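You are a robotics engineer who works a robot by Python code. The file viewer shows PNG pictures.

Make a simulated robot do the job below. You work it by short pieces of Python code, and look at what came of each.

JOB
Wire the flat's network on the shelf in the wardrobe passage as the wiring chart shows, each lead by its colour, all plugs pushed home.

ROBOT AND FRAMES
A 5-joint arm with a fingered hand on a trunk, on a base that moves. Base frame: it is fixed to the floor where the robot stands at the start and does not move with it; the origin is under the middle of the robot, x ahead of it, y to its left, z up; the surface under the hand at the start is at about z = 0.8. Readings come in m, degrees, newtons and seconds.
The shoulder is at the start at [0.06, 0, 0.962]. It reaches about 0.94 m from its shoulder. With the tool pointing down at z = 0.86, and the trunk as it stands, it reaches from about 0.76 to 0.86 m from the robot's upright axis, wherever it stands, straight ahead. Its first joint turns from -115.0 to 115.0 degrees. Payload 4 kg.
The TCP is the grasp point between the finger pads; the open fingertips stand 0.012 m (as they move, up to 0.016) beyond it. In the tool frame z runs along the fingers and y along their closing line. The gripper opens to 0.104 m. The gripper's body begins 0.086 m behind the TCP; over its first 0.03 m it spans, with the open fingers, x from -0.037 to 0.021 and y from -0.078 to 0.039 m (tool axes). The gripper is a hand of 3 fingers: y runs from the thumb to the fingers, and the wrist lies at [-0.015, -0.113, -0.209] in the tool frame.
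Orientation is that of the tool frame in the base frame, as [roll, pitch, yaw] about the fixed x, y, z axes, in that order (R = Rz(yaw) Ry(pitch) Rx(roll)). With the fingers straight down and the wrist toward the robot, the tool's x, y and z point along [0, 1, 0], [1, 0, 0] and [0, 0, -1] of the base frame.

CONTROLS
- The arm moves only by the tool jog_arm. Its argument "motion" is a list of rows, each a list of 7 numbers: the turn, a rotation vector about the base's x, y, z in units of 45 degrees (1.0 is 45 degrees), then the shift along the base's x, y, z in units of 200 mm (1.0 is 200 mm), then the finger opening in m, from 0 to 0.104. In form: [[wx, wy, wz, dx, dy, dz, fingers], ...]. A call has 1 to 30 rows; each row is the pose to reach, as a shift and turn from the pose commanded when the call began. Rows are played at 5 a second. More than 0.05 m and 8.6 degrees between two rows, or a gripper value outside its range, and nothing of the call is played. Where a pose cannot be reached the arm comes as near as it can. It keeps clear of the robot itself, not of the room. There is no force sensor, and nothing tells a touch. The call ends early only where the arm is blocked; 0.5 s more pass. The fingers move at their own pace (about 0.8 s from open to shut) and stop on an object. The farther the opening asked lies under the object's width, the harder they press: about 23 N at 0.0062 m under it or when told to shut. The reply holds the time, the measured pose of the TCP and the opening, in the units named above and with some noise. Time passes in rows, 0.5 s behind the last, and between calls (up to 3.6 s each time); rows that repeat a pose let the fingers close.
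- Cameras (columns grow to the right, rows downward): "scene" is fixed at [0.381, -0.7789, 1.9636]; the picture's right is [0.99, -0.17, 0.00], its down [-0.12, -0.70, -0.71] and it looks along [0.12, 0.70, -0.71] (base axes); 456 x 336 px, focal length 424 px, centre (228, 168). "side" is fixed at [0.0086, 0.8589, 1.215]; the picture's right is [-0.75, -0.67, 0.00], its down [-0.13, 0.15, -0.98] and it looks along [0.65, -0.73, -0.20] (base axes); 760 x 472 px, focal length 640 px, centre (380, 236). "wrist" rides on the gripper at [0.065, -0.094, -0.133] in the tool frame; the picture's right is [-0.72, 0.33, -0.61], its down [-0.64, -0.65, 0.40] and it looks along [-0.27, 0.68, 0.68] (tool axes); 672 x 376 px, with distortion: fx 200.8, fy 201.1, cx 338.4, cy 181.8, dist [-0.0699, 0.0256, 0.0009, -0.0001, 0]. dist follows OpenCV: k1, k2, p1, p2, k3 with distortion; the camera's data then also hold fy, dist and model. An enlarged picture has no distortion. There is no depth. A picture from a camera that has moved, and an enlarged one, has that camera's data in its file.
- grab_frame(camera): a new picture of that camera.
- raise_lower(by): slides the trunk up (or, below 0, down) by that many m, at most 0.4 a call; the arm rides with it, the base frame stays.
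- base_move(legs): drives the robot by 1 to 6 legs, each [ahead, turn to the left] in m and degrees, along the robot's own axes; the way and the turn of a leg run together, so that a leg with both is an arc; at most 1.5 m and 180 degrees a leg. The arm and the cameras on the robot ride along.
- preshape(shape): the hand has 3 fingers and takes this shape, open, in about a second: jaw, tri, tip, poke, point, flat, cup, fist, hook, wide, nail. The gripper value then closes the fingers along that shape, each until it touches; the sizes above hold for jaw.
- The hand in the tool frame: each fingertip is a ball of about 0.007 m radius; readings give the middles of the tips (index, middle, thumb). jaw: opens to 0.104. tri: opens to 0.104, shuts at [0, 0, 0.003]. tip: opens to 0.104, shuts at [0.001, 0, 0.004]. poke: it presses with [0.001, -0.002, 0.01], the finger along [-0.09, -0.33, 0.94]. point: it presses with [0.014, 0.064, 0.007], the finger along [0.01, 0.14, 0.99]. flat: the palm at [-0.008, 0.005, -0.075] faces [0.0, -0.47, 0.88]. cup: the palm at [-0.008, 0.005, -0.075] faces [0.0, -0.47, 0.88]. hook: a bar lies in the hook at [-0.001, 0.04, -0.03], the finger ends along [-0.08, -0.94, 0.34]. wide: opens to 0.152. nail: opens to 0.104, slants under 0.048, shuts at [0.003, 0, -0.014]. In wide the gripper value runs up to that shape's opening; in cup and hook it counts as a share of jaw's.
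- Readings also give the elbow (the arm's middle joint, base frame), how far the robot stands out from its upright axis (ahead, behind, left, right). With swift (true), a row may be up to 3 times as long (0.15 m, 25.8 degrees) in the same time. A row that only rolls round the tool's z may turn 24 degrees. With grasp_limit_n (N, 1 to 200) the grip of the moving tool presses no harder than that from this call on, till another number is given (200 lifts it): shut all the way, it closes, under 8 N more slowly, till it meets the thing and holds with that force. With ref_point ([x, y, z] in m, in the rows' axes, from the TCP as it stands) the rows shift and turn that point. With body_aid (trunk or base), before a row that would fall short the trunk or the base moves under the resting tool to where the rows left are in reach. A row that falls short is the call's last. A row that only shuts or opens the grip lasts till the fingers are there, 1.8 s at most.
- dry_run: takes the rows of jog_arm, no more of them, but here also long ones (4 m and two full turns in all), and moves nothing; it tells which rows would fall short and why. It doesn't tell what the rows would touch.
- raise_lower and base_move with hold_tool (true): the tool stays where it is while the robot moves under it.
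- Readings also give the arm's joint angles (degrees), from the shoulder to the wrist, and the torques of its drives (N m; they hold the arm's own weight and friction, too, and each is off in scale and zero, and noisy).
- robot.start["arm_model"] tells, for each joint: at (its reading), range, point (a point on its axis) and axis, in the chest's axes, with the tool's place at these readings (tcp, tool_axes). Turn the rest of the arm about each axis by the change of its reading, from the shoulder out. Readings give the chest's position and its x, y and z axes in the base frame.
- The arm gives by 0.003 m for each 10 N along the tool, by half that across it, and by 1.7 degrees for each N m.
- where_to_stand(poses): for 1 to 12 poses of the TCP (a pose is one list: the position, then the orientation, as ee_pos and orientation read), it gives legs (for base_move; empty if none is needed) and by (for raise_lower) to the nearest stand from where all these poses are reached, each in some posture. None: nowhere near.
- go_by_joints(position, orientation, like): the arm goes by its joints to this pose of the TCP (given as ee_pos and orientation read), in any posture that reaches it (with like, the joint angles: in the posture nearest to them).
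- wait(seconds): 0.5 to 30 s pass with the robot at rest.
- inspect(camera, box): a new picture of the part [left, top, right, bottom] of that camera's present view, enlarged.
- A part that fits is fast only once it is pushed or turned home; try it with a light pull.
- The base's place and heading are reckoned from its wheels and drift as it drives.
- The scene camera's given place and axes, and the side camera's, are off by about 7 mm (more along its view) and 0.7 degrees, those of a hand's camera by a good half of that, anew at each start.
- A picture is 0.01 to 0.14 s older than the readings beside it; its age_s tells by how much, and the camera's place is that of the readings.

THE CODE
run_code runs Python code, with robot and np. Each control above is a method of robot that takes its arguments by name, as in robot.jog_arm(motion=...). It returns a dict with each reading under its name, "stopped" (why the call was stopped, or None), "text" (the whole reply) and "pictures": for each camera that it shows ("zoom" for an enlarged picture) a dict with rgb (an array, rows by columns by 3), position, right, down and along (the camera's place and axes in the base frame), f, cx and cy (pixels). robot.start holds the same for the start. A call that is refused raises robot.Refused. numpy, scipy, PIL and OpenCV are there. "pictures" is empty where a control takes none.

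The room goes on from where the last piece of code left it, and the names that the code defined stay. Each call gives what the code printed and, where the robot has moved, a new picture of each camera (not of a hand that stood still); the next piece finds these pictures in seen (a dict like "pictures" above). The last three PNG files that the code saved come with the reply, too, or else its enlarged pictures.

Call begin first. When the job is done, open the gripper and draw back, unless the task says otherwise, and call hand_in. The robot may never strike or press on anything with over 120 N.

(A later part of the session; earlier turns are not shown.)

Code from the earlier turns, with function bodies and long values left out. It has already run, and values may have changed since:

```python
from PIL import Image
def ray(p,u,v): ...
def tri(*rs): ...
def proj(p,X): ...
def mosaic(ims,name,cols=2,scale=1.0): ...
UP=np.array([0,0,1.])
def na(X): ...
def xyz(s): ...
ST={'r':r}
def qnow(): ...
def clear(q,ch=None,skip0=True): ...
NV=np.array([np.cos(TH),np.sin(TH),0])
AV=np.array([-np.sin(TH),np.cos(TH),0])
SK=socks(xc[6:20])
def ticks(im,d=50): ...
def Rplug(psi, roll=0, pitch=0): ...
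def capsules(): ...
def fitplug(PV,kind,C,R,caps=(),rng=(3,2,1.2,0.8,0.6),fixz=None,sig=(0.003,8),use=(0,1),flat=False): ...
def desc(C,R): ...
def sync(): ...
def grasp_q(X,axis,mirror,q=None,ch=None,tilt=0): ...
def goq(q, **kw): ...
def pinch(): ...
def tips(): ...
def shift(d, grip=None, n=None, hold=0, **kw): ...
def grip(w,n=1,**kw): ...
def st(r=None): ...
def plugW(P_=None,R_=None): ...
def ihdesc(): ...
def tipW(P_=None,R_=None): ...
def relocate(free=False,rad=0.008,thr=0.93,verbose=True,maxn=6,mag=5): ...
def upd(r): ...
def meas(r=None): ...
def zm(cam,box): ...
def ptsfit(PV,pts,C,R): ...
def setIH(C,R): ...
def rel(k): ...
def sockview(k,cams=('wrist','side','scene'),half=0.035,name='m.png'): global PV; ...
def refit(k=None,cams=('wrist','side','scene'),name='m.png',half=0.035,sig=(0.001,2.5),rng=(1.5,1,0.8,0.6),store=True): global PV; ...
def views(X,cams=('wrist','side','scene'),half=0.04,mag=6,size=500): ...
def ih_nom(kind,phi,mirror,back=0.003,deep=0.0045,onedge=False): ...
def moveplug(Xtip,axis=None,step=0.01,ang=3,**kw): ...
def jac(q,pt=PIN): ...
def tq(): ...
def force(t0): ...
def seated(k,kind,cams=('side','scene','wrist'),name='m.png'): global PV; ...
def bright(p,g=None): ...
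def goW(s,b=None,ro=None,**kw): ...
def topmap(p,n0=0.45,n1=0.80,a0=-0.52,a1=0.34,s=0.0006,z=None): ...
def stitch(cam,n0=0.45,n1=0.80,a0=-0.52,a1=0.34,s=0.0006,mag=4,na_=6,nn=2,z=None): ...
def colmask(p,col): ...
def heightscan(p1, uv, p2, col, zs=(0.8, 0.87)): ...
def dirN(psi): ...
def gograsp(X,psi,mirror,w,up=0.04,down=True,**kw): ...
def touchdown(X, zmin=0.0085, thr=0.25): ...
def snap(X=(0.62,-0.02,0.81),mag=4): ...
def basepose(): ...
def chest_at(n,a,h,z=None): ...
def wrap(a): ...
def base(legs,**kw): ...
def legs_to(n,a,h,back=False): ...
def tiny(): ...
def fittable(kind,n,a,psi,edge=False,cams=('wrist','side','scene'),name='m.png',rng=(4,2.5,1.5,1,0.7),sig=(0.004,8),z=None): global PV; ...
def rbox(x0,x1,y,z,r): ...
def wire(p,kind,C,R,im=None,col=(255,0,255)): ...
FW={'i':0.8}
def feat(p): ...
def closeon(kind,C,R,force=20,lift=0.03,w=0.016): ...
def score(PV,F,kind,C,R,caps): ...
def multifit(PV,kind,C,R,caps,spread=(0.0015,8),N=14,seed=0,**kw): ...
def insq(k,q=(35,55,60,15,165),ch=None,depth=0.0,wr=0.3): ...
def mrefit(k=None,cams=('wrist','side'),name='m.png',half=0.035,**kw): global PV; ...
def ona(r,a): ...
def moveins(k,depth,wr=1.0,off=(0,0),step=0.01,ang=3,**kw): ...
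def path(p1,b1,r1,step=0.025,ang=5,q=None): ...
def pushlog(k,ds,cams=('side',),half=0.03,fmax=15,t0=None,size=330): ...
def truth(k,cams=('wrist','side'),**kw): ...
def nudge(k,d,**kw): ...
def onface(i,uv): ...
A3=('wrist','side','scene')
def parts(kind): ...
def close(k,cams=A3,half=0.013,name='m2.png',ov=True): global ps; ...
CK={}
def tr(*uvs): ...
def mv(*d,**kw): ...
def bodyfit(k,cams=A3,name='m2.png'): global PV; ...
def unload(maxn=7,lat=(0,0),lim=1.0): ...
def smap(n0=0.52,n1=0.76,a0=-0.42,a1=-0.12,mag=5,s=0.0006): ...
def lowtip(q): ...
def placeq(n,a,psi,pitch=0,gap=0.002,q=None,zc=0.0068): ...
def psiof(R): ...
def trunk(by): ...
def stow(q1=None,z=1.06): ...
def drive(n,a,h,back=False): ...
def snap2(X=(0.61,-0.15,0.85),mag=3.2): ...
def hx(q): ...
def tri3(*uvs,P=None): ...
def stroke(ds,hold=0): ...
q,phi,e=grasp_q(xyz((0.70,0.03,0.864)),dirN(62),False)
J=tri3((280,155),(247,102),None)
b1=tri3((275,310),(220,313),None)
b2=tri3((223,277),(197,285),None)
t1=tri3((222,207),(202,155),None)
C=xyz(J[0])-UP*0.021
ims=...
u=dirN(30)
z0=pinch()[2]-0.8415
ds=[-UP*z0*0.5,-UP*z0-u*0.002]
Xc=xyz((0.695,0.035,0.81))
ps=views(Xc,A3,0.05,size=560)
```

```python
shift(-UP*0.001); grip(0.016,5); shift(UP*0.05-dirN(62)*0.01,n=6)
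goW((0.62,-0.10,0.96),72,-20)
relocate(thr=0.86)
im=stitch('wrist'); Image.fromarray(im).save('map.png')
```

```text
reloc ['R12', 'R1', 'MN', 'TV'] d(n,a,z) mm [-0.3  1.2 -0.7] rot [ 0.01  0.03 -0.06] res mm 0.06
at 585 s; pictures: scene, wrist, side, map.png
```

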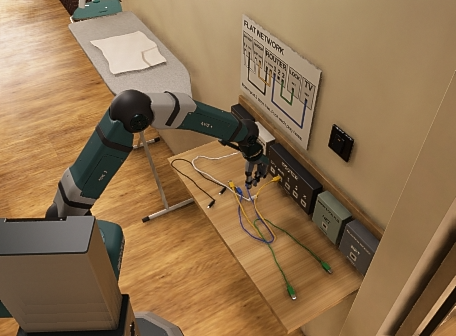

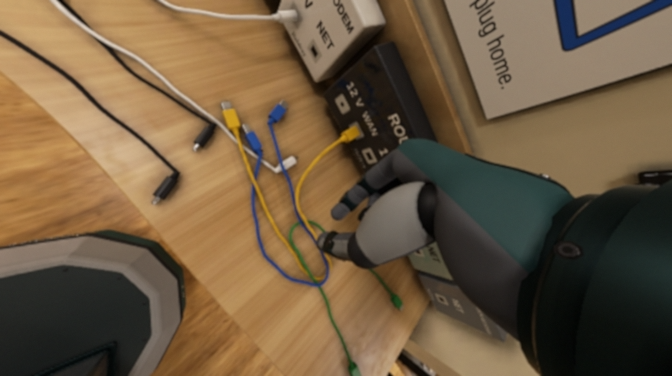

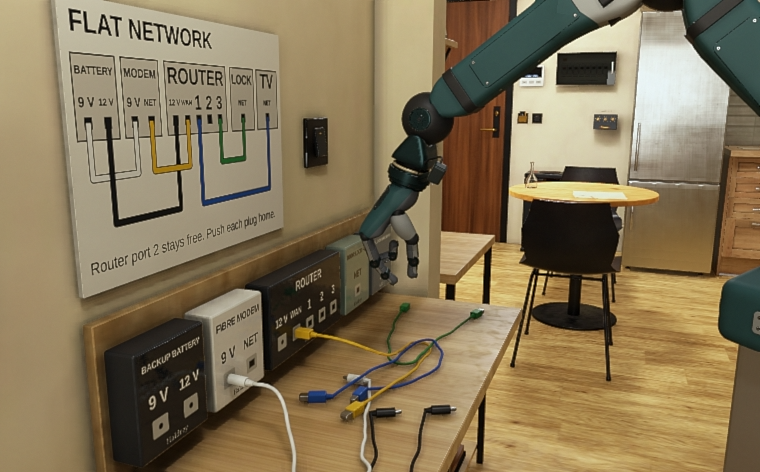

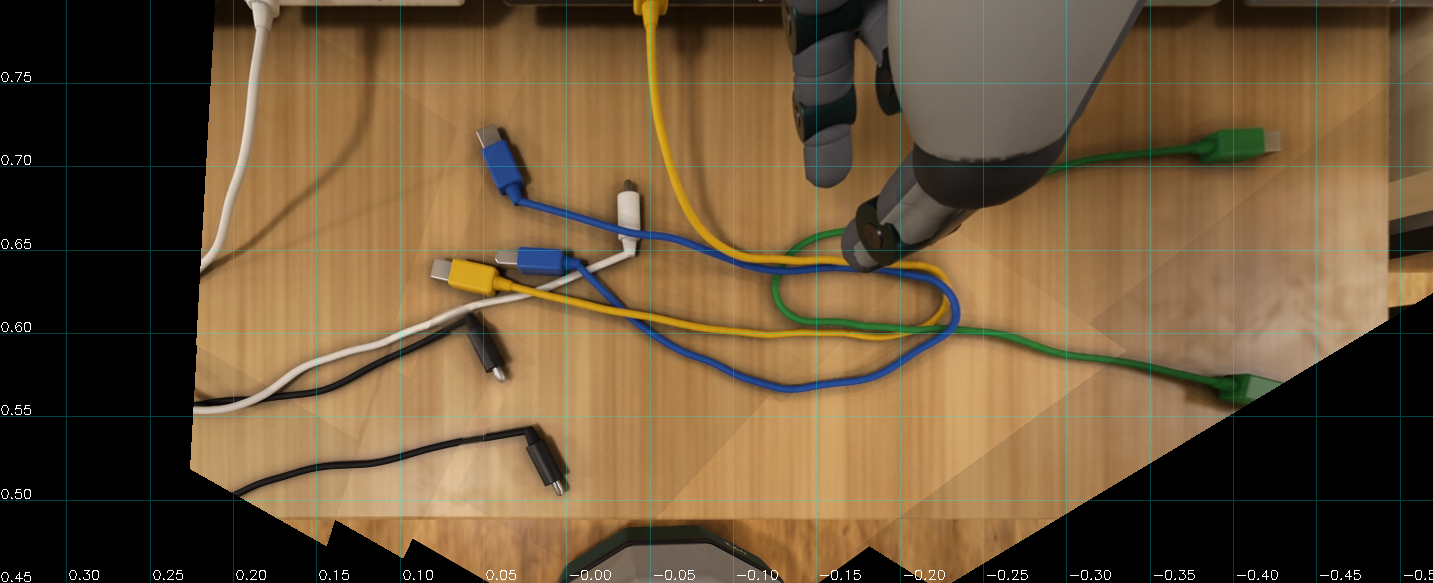

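```python
Xp=xyz((0.70,0.038,0.8075))
for z in (1.111,1.0):
  for (n,a) in [(0.22,0.2),(0.21,0.18)]:
    ch=chest_at(n,a,62,z); q,phi,e=grasp_q(Xp,dirN(22),False,(85,40,110,0,60),ch); print('pick',z,n,a,q.round(0),round(phi,1),round(e,2),clear(q,ch))
    ih_nom('net',phi,False)
    for b in (0.08,0.11,0.14):
        ch2=chest_at(n-b*np.cos(np.radians(62)),a-b*np.sin(np.radians(62)),62,z)
        q,eu,e=insq('TV',(105,60,60,10,60),ch2,0.013,1.0); print('    TV back',b,q.round(0),eu,round(e,2),clear(q,ch2))
```

```text
pick 1.111 0.22 0.2 [ 92.  45. 132. -46.  50.] 36.1 0.0 (np.float64(0.0229), 'h3', 'shelf')
    TV back 0.08 [112.  70.  53.   7.  52.] [ 0.7 -0.9  1.1] 16.3 (np.float64(0.0156), 'h1', 'dev')
    TV back 0.11 [111.  68.  57.   5.  52.] [ 0.9 -1.1  1.7] 0.11 (np.float64(0.028), 'h1', 'dev')
    TV back 0.14 [109.  66.  61.   3.  53.] [ 1.6 -1.8  2.8] 0.19 (np.float64(0.0278), 'h1', 'dev')
pick 1.111 0.21 0.18 [ 90.  47. 132. -51.  54.] 40.0 0.0 (np.float64(0.0202), 'h3', 'shelf')
    TV back 0.08 [112.  68.  60.   0.  54.] [-0.   0.  -0.1] 0.0 (np.float64(0.0304), 'h1', 'dev')
    TV back 0.11 [110.  66.  63.  -2.  55.] [ 0.6 -0.7  1.2] 0.08 (np.float64(0.0302), 'h1', 'dev')
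    TV back 0.14 [108.  65.  66.  -3.  57.] [ 1.3 -1.4  2.4] 0.16 (np.float64(0.0299), 'h1', 'dev')
pick 1.0 0.22 0.2 [ 92.  24. 137. -30.  50.] 36.1 0.0 (np.float64(0.0229), 'h3', 'shelf')
    TV back 0.08 [112.  60.  55.  16.  52.] [ 0.7 -0.9  1.1] 16.29 (np.float64(0.0156), 'h1', 'dev')
    TV back 0.11 [111.  57.  59.  14.  52.] [ 0.9 -1.1  1.7] 0.11 (np.float64(0.028), 'h1', 'dev')
    TV back 0.14 [109.  55.  63.  12.  53.] [ 1.6 -1.8  2.8] 0.19 (np.float64(0.0278), 'h1', 'dev')
pick 1.0 0.21 0.18 [ 90.  25. 138. -35.  54.] 40.0 0.0 (np.float64(0.0202), 'h3', 'shelf')
    TV back 0.08 [112.  56.  62.   9.  54.] [-0.   0.  -0.1] 0.0 (np.float64(0.0304), 'h1', 'dev')
    TV back 0.11 [110.  55.  66.   7.  55.] [ 0.6 -0.7  1.2] 0.08 (np.float64(0.0302), 'h1', 'dev')
    TV back 0.14 [108.  53.  69.   6.  57.] [ 1.3 -1.4  2.4] 0.16 (np.float64(0.0299), 'h1', 'dev')
at 585 s; pictures: none, as the robot has not moved
```

```python
stow(90)
drive(0.21,0.18,62)
goW((0.67,0.03,0.92),50,45)
relocate(thr=0.86,free=True,rad=0.02,mag=3.5); relocate(thr=0.86); print(basepose(),qnow())
FW['i']=0.5
CB1,RB1=fittable('net',0.70,0.038,22,False)
```

```text
[[ 0.   -0.62]
 [ 0.36  0.  ]
 [ 0.    0.7 ]]
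base [ 0.212  0.185 61.7  ] dt 2.8  []
reloc ['MN', 'R12', 'B12', 'R1', 'R2', 'R3'] d(n,a,z) mm [-2.  -5.1  0.9] rot [ 0.   -0.03  0.02] res mm 0.08
reloc ['MN', 'R12', 'B12', 'R1', 'R2', 'R3'] d(n,a,z) mm [-0. -0. -0.] rot [0.01 0.   0.01] res mm 0.09
[ 0.2101  0.1789 61.7198] [ 91.7  20.4 134.8 -15.4  44.9]
n,a,z [0.6988 0.0381 0.8048] psi 24.6 pitch -0.2 roll -0.7
at 594 s; pictures: scene, wrist, side, m.png
```

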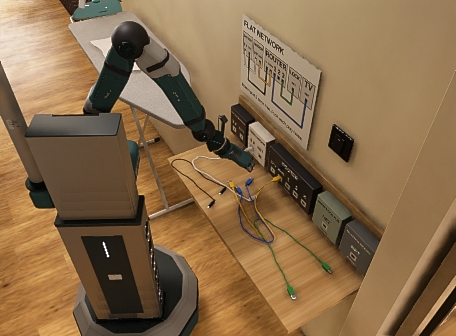

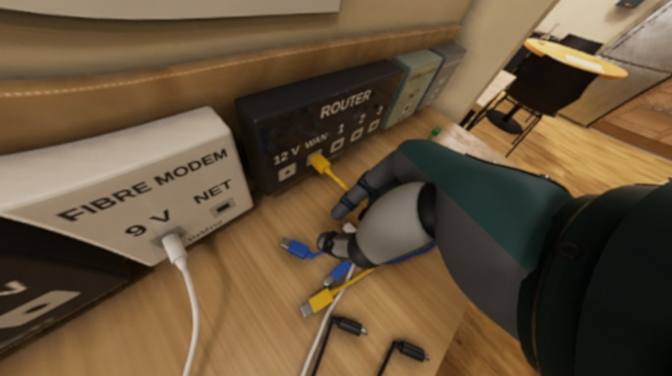

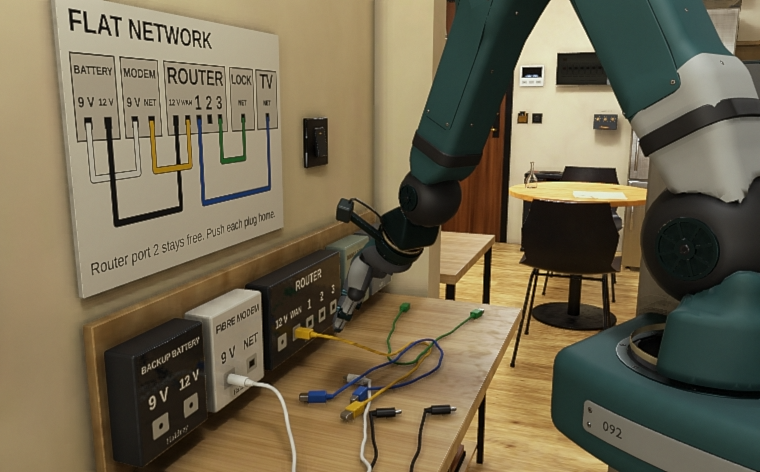

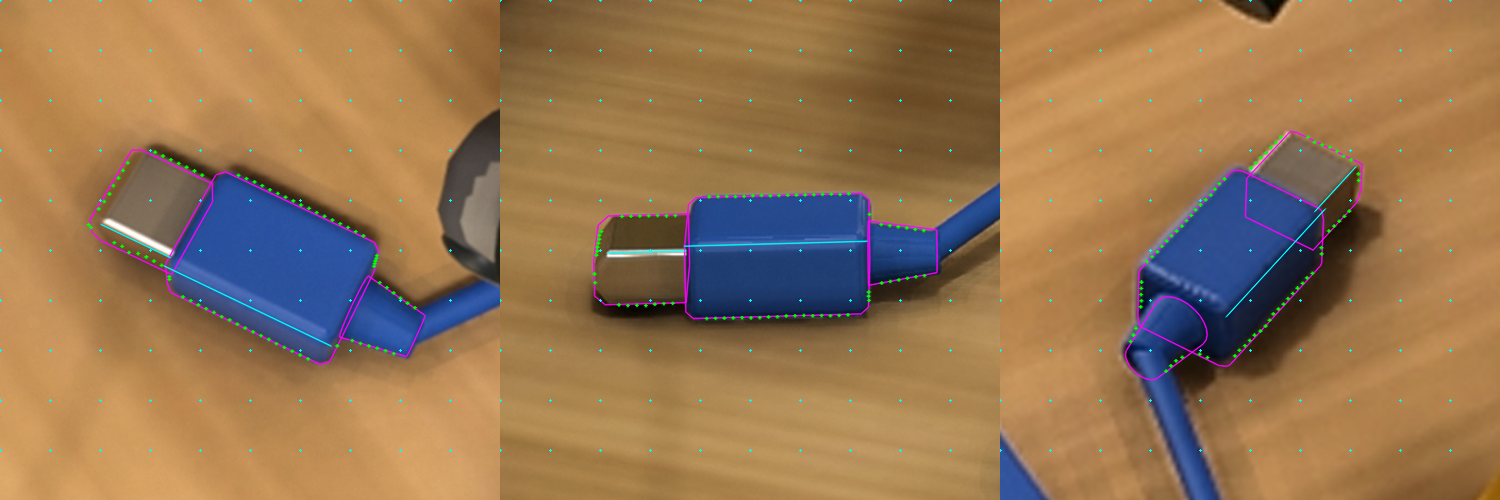

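```python
psi=psiof(RB1); X=CB1-dirN(psi)*0.003; X[2]=0.8075
gograsp(X,psi,False,0.027)
relocate(thr=0.86)
CB1,RB1=fittable('net',*na(CB1)[:2],psi,False,name='m2.png',sig=(0.002,4),rng=(2,1.2,0.7))
psi=psiof(RB1); X=CB1-dirN(psi)*0.003; X[2]=0.8075
touchdown(X); print(na(X),tips())
mosaic(views(X,A3,0.035),'m.png',3)
```

```text
q [ 89.2  44.9 132.  -46.8  50.4] phi 36.0 err 0.00 (np.float64(0.0238), 'h3', 'shelf')
reloc ['MN', 'R12', 'R1', 'R2', 'R3', 'LK'] d(n,a,z) mm [0.5 1.4 0.3] rot [-0.02 -0.01 -0.04] res mm 0.07
n,a,z [0.6989 0.0377 0.8046] psi 24.0 pitch 0.2 roll -0.7
down at [0.6983 0.0384 0.8097] F [ 1.  -0.2 -3.7]
[0.6962 0.0365 0.8075] [[0.7061 0.0197 0.81  ]
 [0.689  0.0573 0.8113]]
at 599 s; pictures: scene, wrist, side, m2.png, m.png
```

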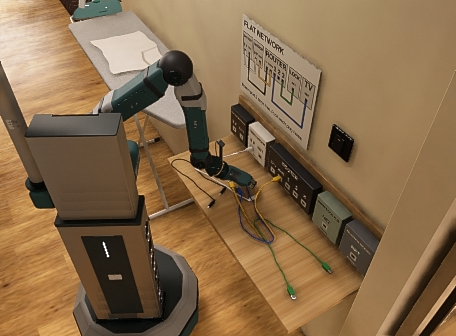

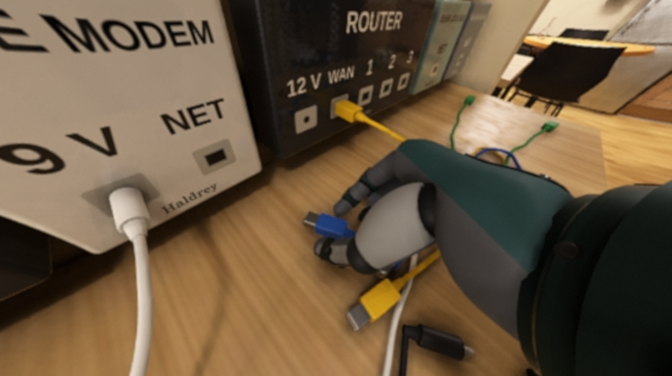

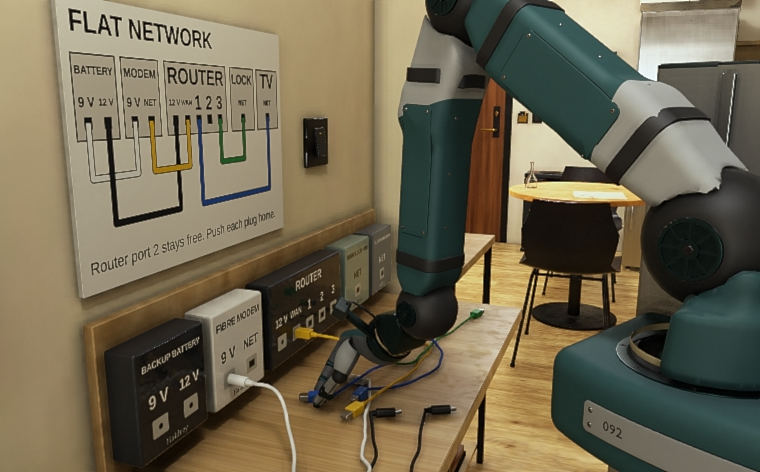

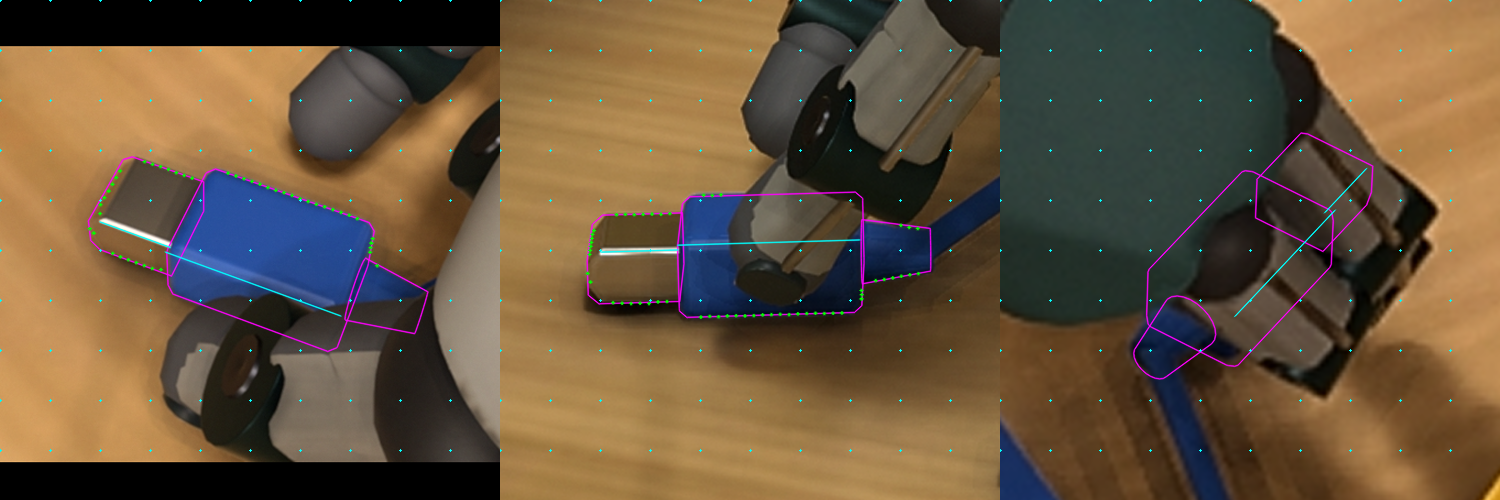

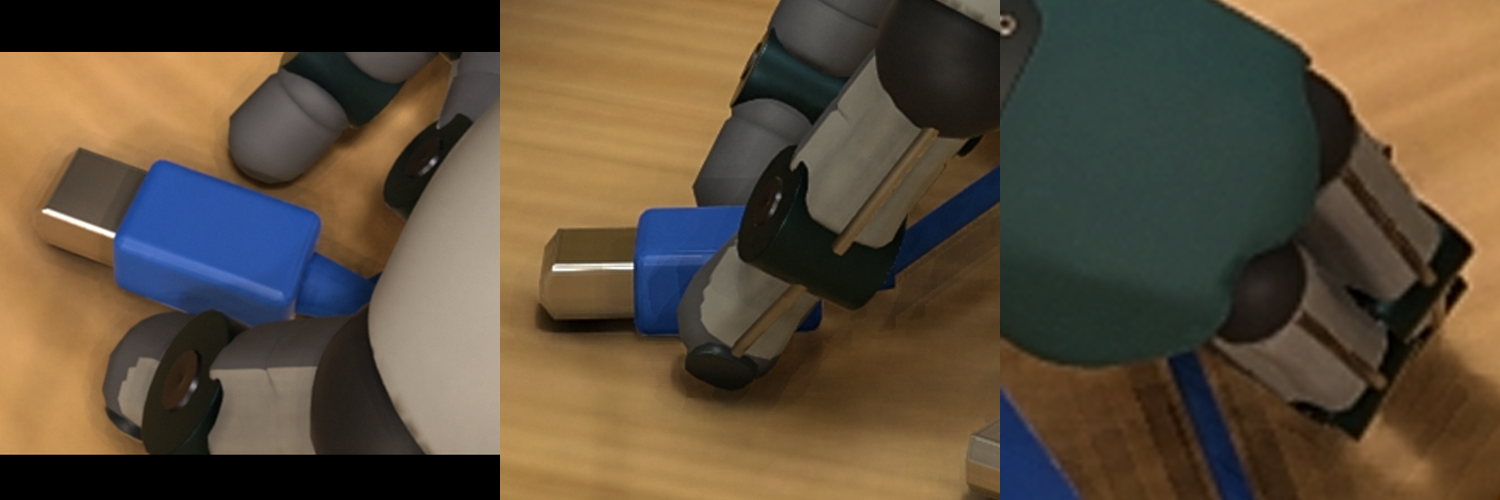

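```python
shift(UP*0.002); T0=np.mean([tq()]+[(upd(robot.wait(seconds=0.5)),tq())[1] for i in range(2)],0); sync()
for i in range(5):
    e=X-pinch(); e[2]=0; shift(-UP*0.0012+0.6*e); F=force(T0); print(np.round(na(pinch()),4),np.round(F,1))
    if F[2]<-3.5 or pinch()[2]<0.8072: break
mosaic(views(X,('wrist','side'),0.03,size=600),'m.png',3)
```

```text
[0.697  0.038  0.8087] [ 0.6  1.2 -1.1]
[0.6967 0.0377 0.8084] [-0.9 -1.3 -1.8]
[0.6951 0.0366 0.808 ] [-0.1 -0.9 -5. ]
at 602 s; pictures: scene, wrist, side, m.png
```

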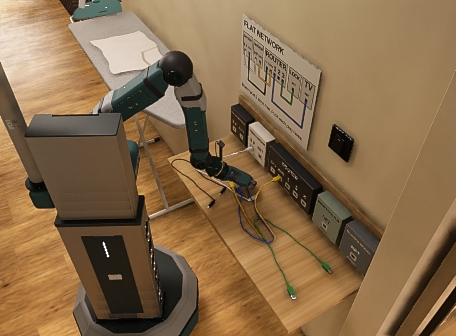

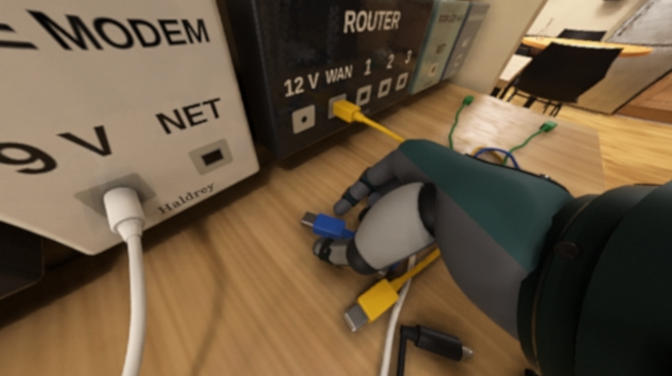

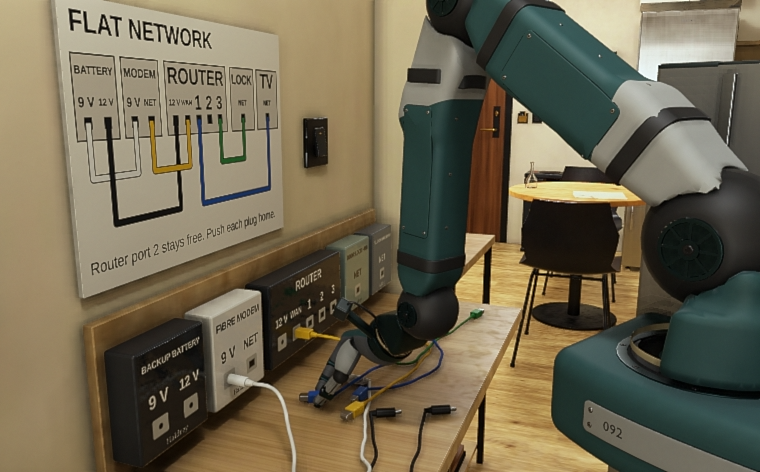

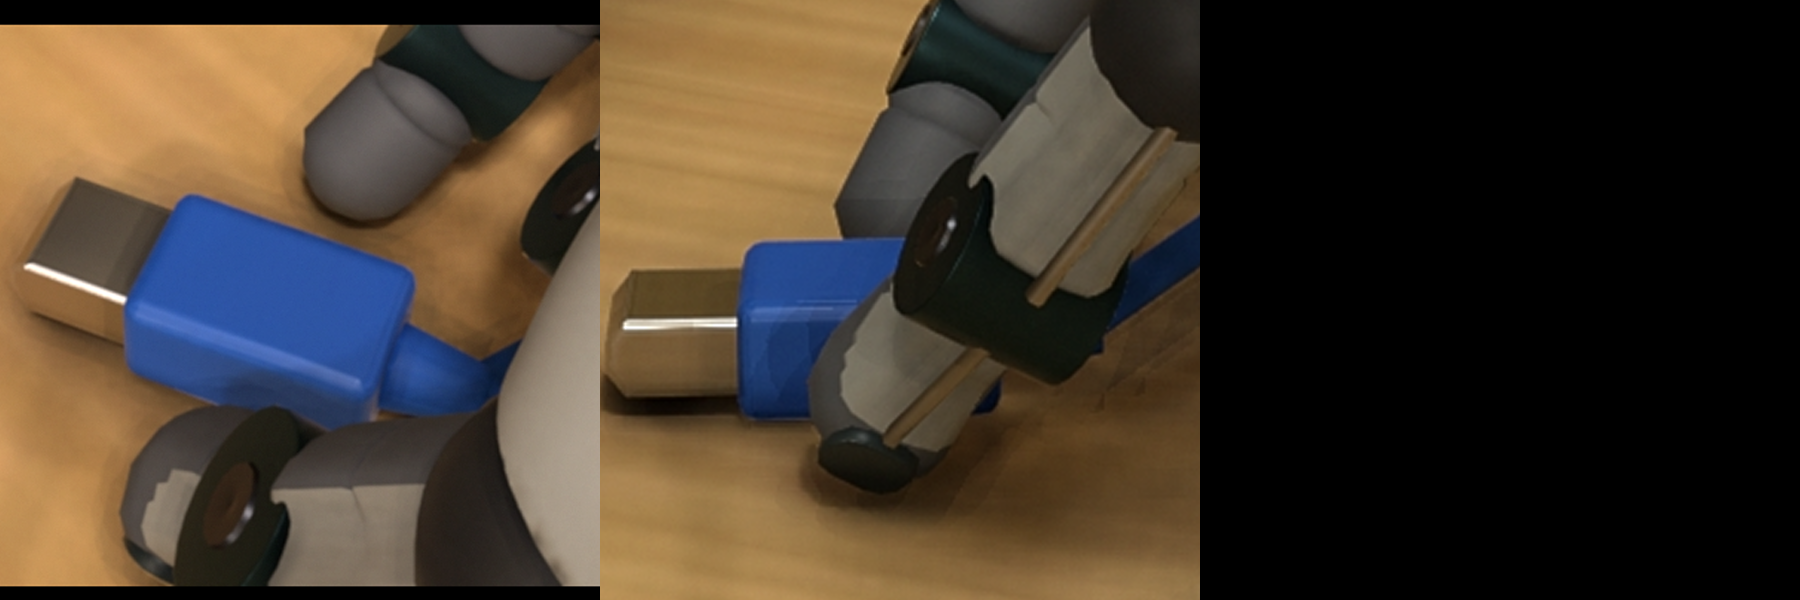

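```python
shift(UP*0.0005); closeon('net',CB1,RB1,force=12,lift=0.03,w=0.019)
refit(); print(ihdesc(),desc(*plugW()))
```

```text
n,a,z [0.6989 0.0377 0.8046] psi 24.0 pitch 0.2 roll -0.7 | in hand: C [1.  0.5 9.7] phi 36.2 skew 0.4
pinch [0.6964 0.0352 0.8074] w 0.0144 tips [[1.6, 11.9, 3.6], [1.0, -14.3, 2.2]] tq [  0.27 -10.52  -1.65  -0.59  -0.16] 
pinch [0.6962 0.0358 0.8366] w 0.0149 tips [[0.8, 11.5, 3.6], [0.1, -15.3, 3.3]] tq [ -0.55 -10.46  -3.28  -0.97   0.01] 
n,a,z [0.6981 0.0376 0.8339] psi 25.5 pitch 1.2 roll -2.4 | in hand: C [ 0.4 -0.9  8.1] phi 37.0 skew -1.2
in hand: C [ 0.4 -0.9  8.1] phi 37.0 skew -1.2 n,a,z [0.6981 0.0376 0.8339] psi 25.5 pitch 1.2 roll -2.4
at 606 s; pictures: scene, wrist, side, m.png
```

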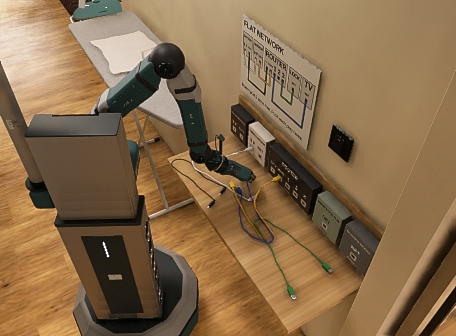

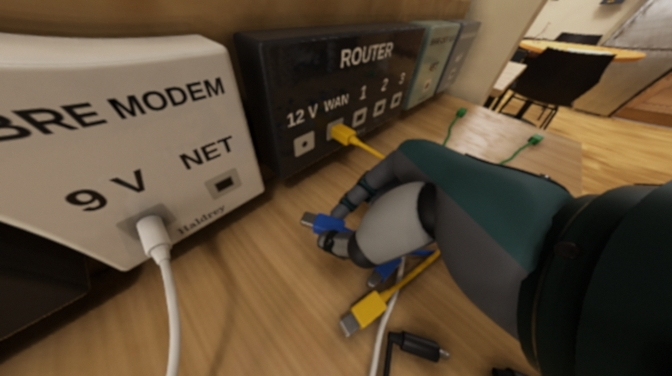

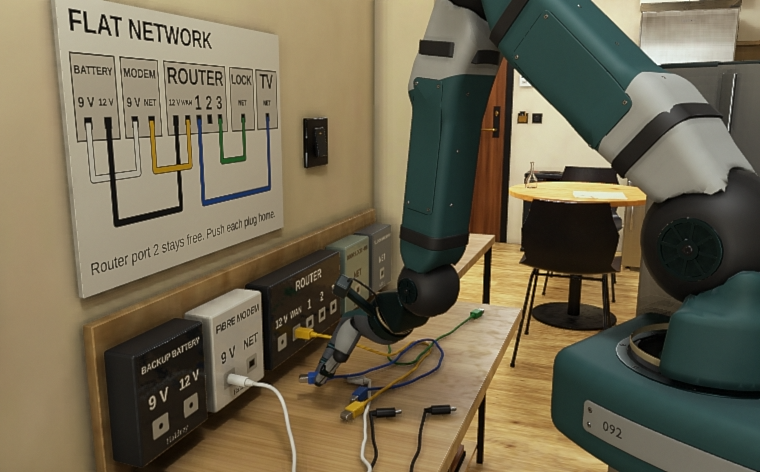

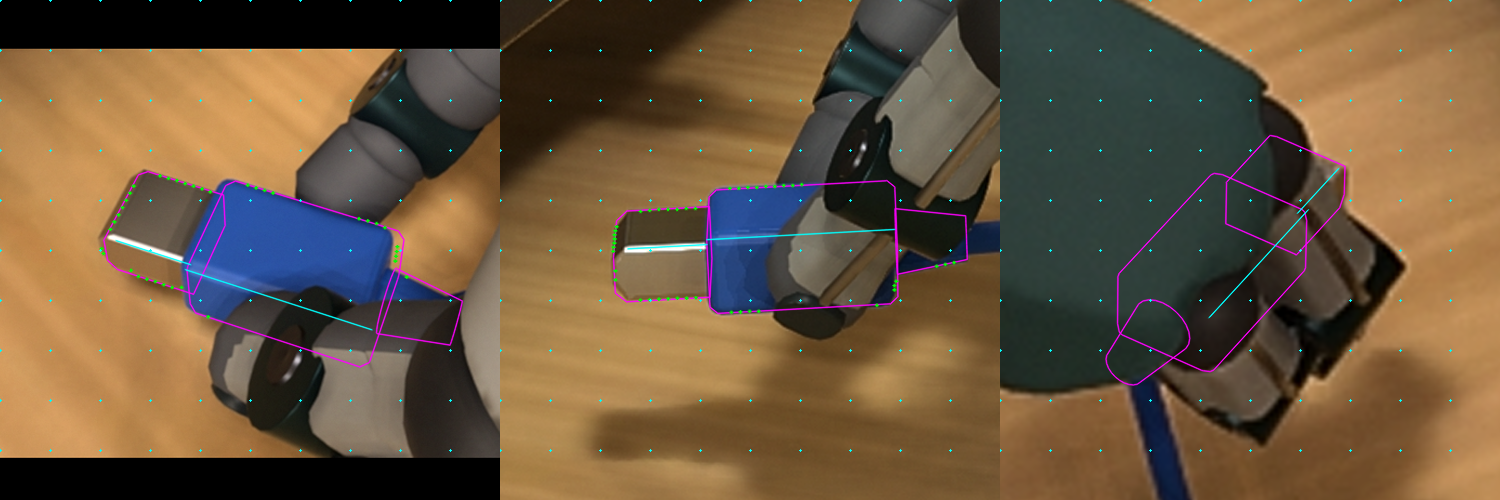

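```python
grip(0.0,grasp_limit_n=20); st()
shift(xyz((0.67,0.0,0.93))-pinch(),n=8); shift(xyz((0.66,-0.08,0.98))-pinch(),n=8)
n,a,h=basepose()
for b in (0.0,0.03,0.06,0.09):
  for t in (-10,):
    ch2=chest_at(n-b*np.cos(np.radians(h)),a-b*np.sin(np.radians(h)),h+t)
    q,eu,e=insq('TV',(105,60,60,10,60),ch2,0.013,1.0); print('TV back',b,t,q.round(0),eu,round(e,2),clear(q,ch2))
snap2((0.62,-0.12,0.87))
```

```text
pinch [0.6966 0.0358 0.8367] w 0.0125 tips [[1.7, 11.7, 4.0], [0.1, -14.1, 2.9]] tq [ -0.34 -10.31  -3.03  -1.08  -0.02] 
TV back 0.0 -10 [106.  73.  47.  12.  51.] [-1.   1.4 -2. ] 0.14 (np.float64(0.0283), 'h1', 'dev')
TV back 0.03 -10 [105.  70.  53.   9.  52.] [-0.5  0.7 -1. ] 0.07 (np.float64(0.0283), 'h1', 'dev')
TV back 0.06 -10 [103.  67.  58.   7.  54.] [ 0.  -0.   0.1] 0.0 (np.float64(0.0282), 'h1', 'dev')
TV back 0.09 -10 [101.  66.  62.   4.  55.] [ 0.7 -0.8  1.1] 0.08 (np.float64(0.0281), 'h1', 'dev')
at 611 s; pictures: scene, wrist, side, m.png
```

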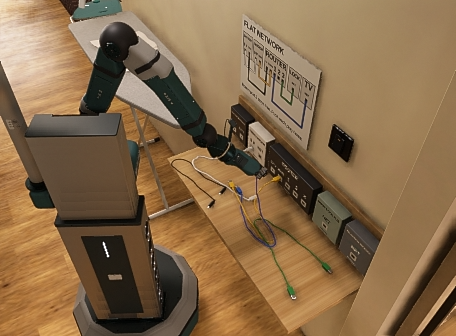

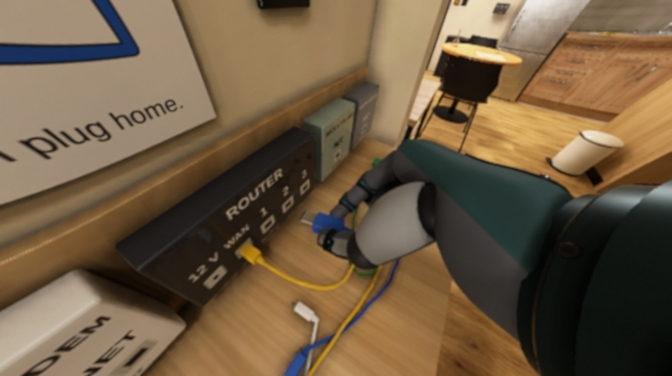

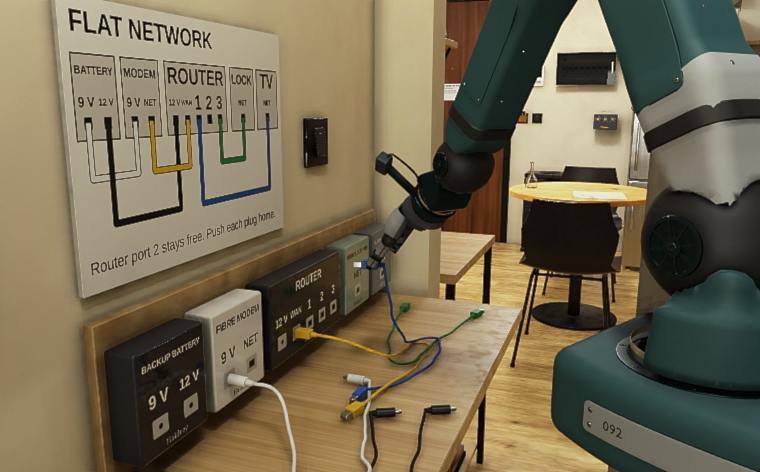

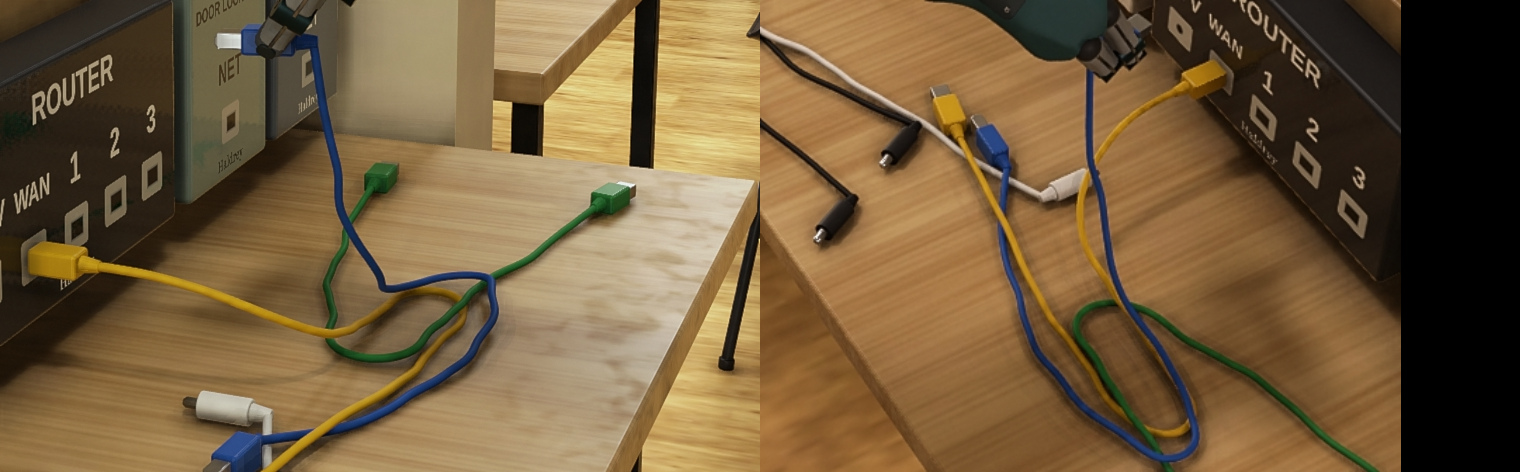

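```python
shift(xyz((0.68,-0.06,1.0))-pinch(),n=3)
base([[-0.06,0],[0,-10]]); st()
goW((0.63,-0.27,1.02),42,52,step=0.015)
relocate(thr=0.86,free=True,rad=0.02,mag=3.5); relocate(thr=0.86)
goW((0.66,-0.41,0.95),40,54,step=0.012)
snap2((0.62,-0.25,0.87),2.6)
```

```text
base [ 0.182  0.127 51.621] dt 1.8  []
pinch [ 0.6023 -0.1903  0.9985] w 0.0132 tips [[1.7, 11.7, 4.0], [1.4, -13.8, 2.8]] tq [ 0.08 -8.15 -6.67 -1.11 -0.07] 
reloc ['R3', 'R2', 'LK', 'TV'] d(n,a,z) mm [-1.5 -0.3 -0.8] rot [ 0.    0.02 -0.06] res mm 0.03
reloc ['R3', 'R2', 'LK', 'TV'] d(n,a,z) mm [-0.1 -0.   0. ] rot [-0.01 -0.    0.02] res mm 0.05
at 619 s; pictures: scene, wrist, side, m.png
```

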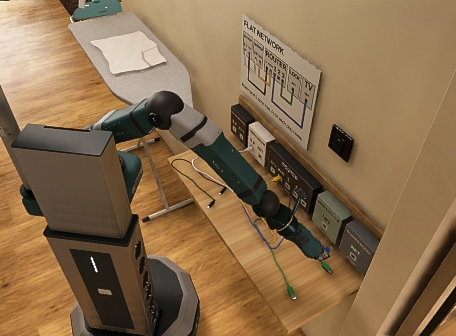

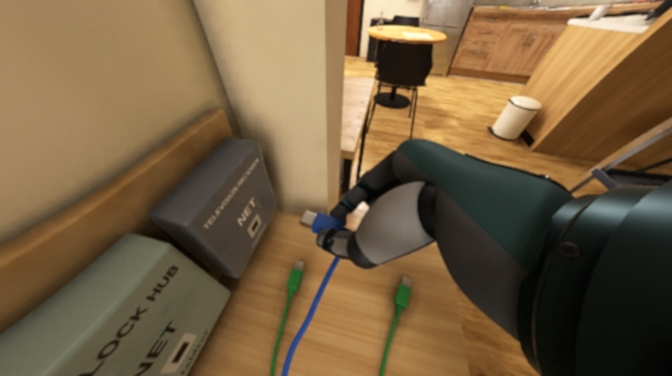

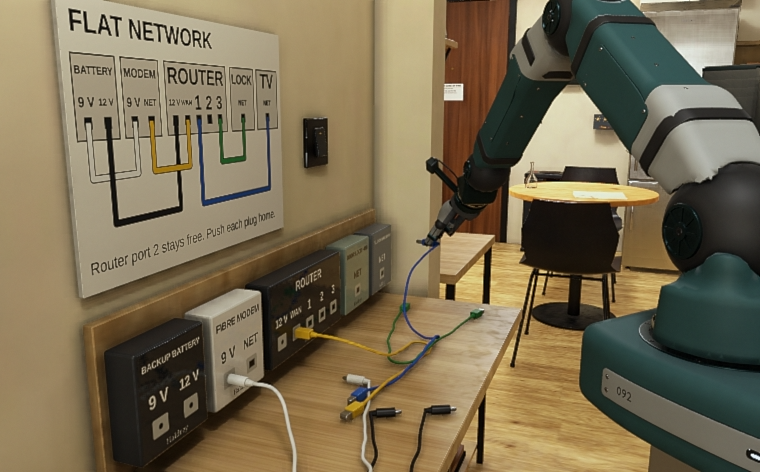

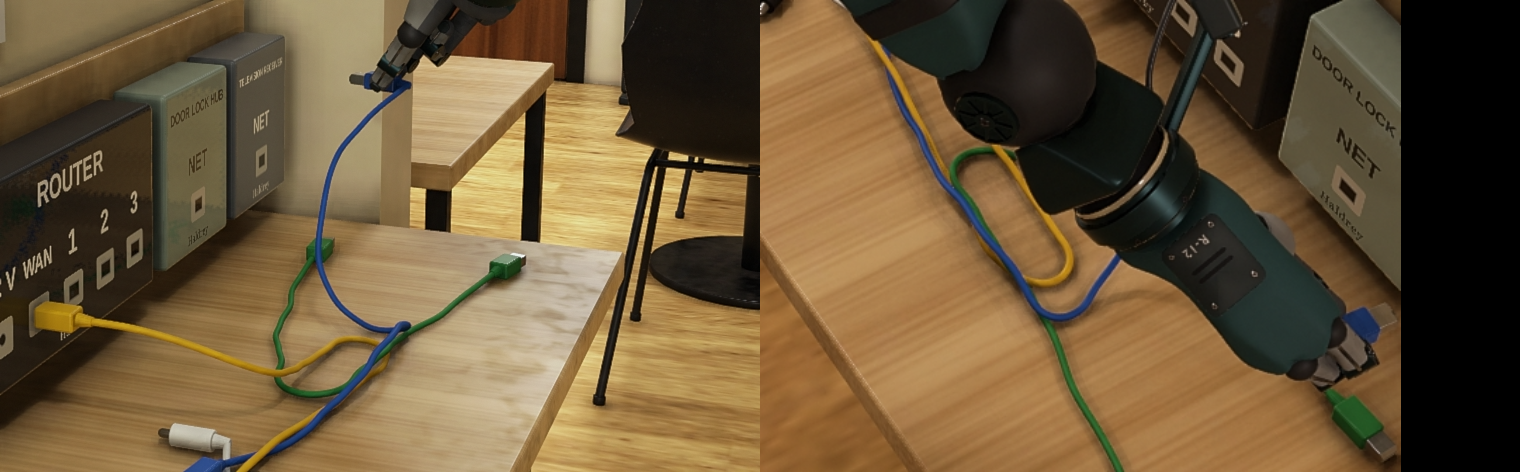

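```python
q,eu,e=insq('TV',qnow(),None,-0.04,1.0); print(q.round(1),eu,e,clear(q))
moveins('TV',-0.045,step=0.012)
moveins('TV',-0.018)
relocate(thr=0.86); refit('TV'); print(ihdesc())
```

```text
[105.6  61.2  69.8   0.5  51.6] [-0.8  1.1 -1.6] 0.11174049146747722 (np.float64(0.0512), 'h4', 'pillar')
reloc ['TV'] d(n,a,z) mm [ 0.7 -2.4  0.9] rot [ 0.01 -0.01 -0.01] res mm 0.01
n,a,z [ 0.733  -0.4327  0.8649] psi -1.2 pitch 0.2 roll 0.5 | in hand: C [ 2.3 -1.9  8.2] phi 36.8 skew -0.8
tip-socket mm [-15.7  -0.6   1. ] psi -1.2 pitch 0.2 roll 0.5 w 0.0137 tq [  0.08 -16.91  -8.54  -1.13   0.02] tips [[2.1, 10.4, 4.0], [0.6, -14.3, 2.6]]
in hand: C [ 2.3 -1.9  8.2] phi 36.8 skew -0.8
at 622 s; pictures: scene, wrist, side, m.png
```

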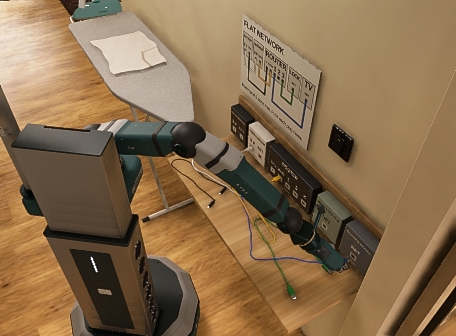

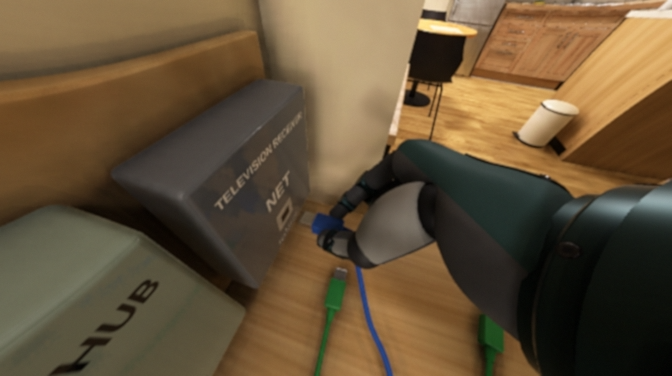

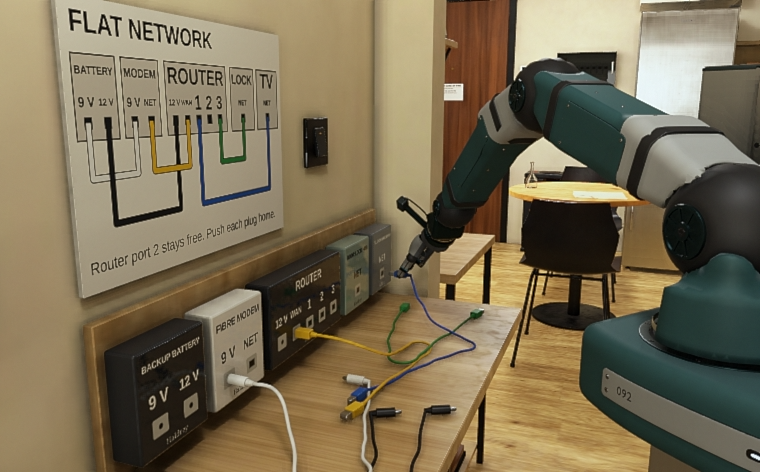

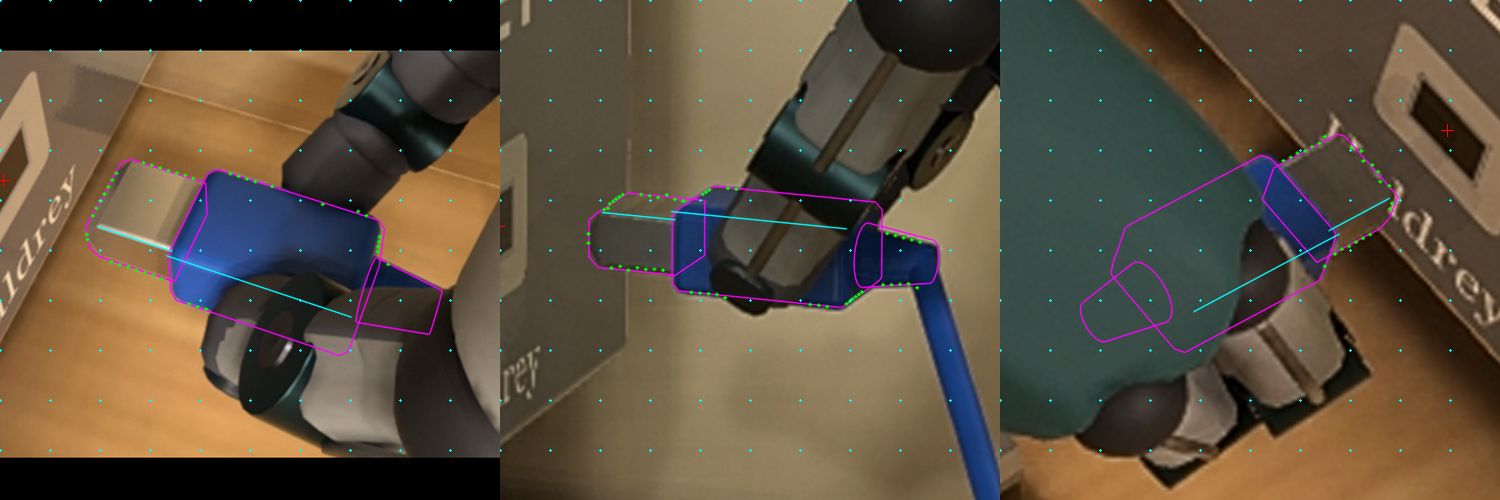

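```python
T0=tq()
moveins('TV',-0.004,step=0.005)
close('TV',half=0.016)
```

```text
no socket seen
tip-socket mm [-3.8 -1.5  0.2] psi -0.1 pitch 0.6 roll 0.1 w 0.0137 tq [ -0.04 -16.64  -8.29  -1.03   0.02] tips [[2.1, 10.4, 4.0], [0.6, -14.3, 2.6]]
   F [-0.1  0.3 -0.3]
at 623 s; pictures: scene, wrist, side, m2.png
```

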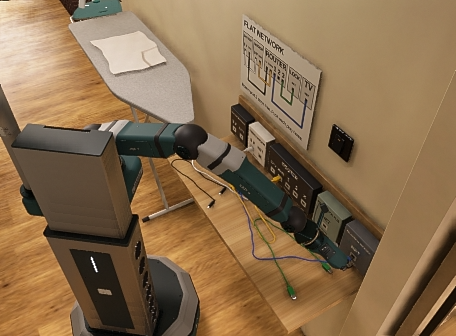

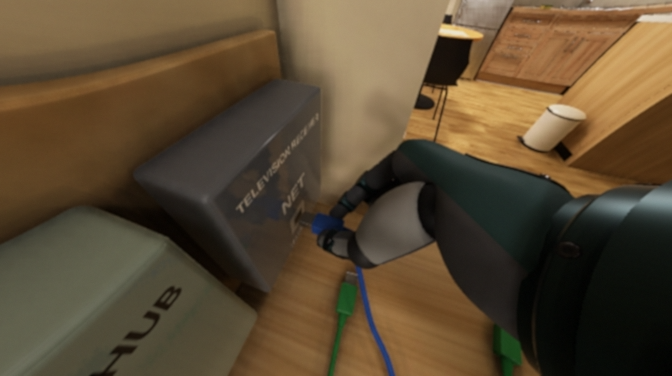

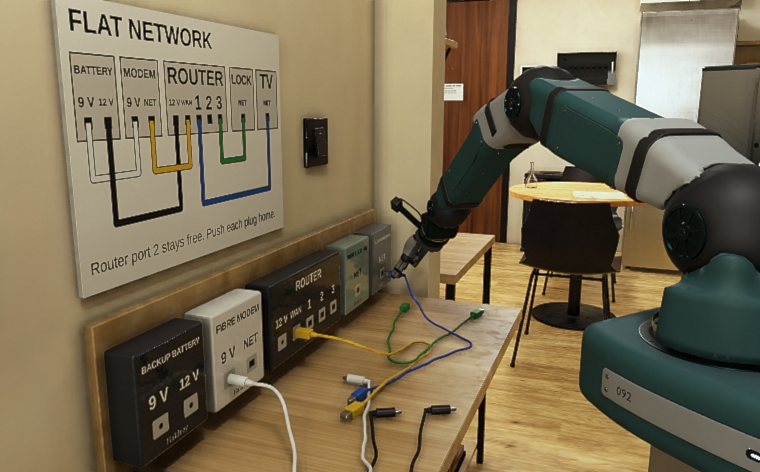

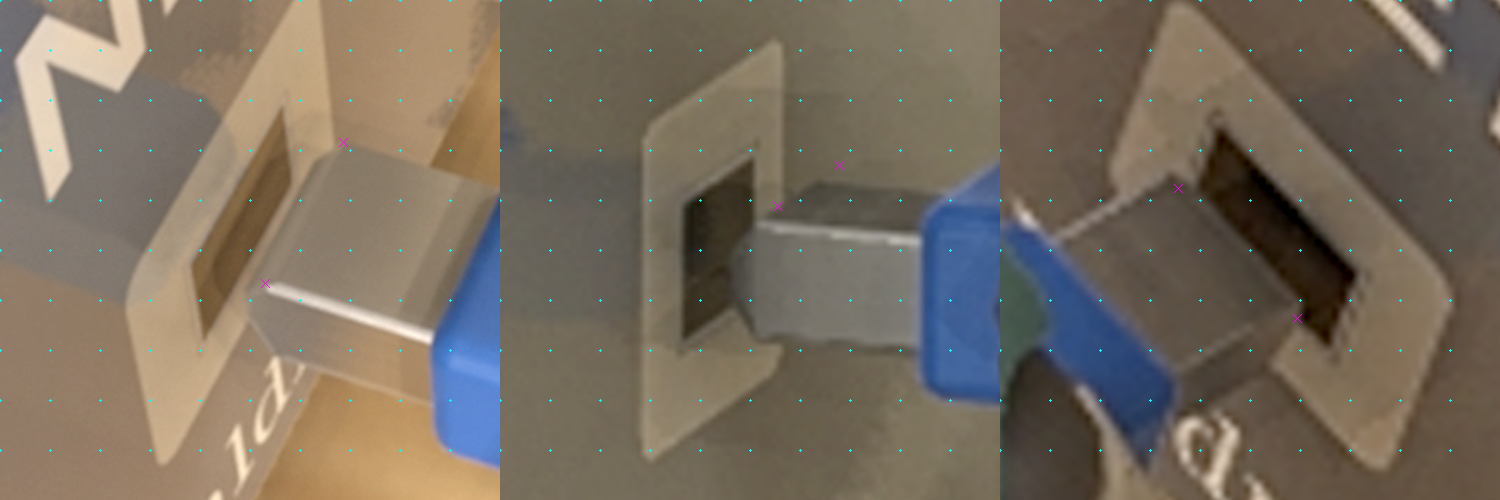

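```python
HC={'TL':(0.0066,0.0045),'TR':(-0.0066,0.0045),'BL':(0.0066,-0.0045),'BR':(-0.0066,-0.0045)}
def relm(holes,*noses):
    k=CK['k']; offs=[]
    for p,hs in zip(ps,holes):
        d=[np.array(uv)-proj(p,SK[k]+AV*HC[c][0]+UP*HC[c][1]) for c,uv in (hs or {}).items()]
        offs.append(np.mean(d,0) if d else np.zeros(2)); print('offs',np.round(d,0).tolist())
    out=[]
    for ns in noses:
        X,e=tri(*[ray(p,*(np.array(uv)-o)) for p,uv,o in zip(ps,ns,offs) if uv is not None]); out.append(na(X-SK[k])*1000); print(np.round(out[-1],2),np.round(np.array(e)*1000,2))
    print('mean',np.round(np.mean(out,0),2)); return np.mean(out,0)
relm([dict(TL=(190,267),TR=(284,108),BL=(205,341)),dict(TL=(182,205),TR=(257,147),BL=(181,347)),dict(TL=(216,112),TR=(365,273),BR=(337,355))],
     [(266,286),(257,222),(175,174)],[(343,143),(320,182),(297,305)])
```

```text
offs [[24.0, -19.0], [22.0, -12.0], [24.0, -21.0]]
offs [[-2.0, 1.0], [0.0, -8.0], [-3.0, 7.0]]
offs [[-2.0, -9.0], [6.0, 0.0], [7.0, 3.0]]
[-4.6   5.45  3.4 ] [0.11 0.06 0.1 ]
[-4.54 -5.91  3.27] [0.22 0.17 0.05]
mean [-4.57 -0.23  3.33]
at 623 s; pictures: none, as the robot has not moved
```

```python
def push(k,ds,cams=('wrist','side','scene'),fmax=12,half=0.02,size=330):
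    ims=[]
    for d_ in ds:
        mv(*d_); F=force(T0); print(np.round(na(tipW()-SK[k])*1000,1),'F',np.round(F,1),'w',ST['r']['width'])
        ims.append([p['rgb'] for p in views(SK[k]-NV*0.008,cams,half,size=size)])
        if F[0]>fmax: break
    ims=ims[-4:]
    mosaic([r[i] for i in range(len(cams)) for r in ims],'m.png',len(ims))
push('TV',[(1.8,0.2,0.7),(2.5,0,0),(2.5,0,0)],fmax=6)
```

```text
[-0.8 -1.5  1.8] F [-0.3  0.4 -0.5] w 0.0137
[ 0.2 -1.4  2.1] F [ 0.   0.2 -0.5] w 0.0137
[ 3.3 -2.7  1.3] F [1.5 0.4 0.5] w 0.0138
at 625 s; pictures: scene, wrist, side, m.png
```

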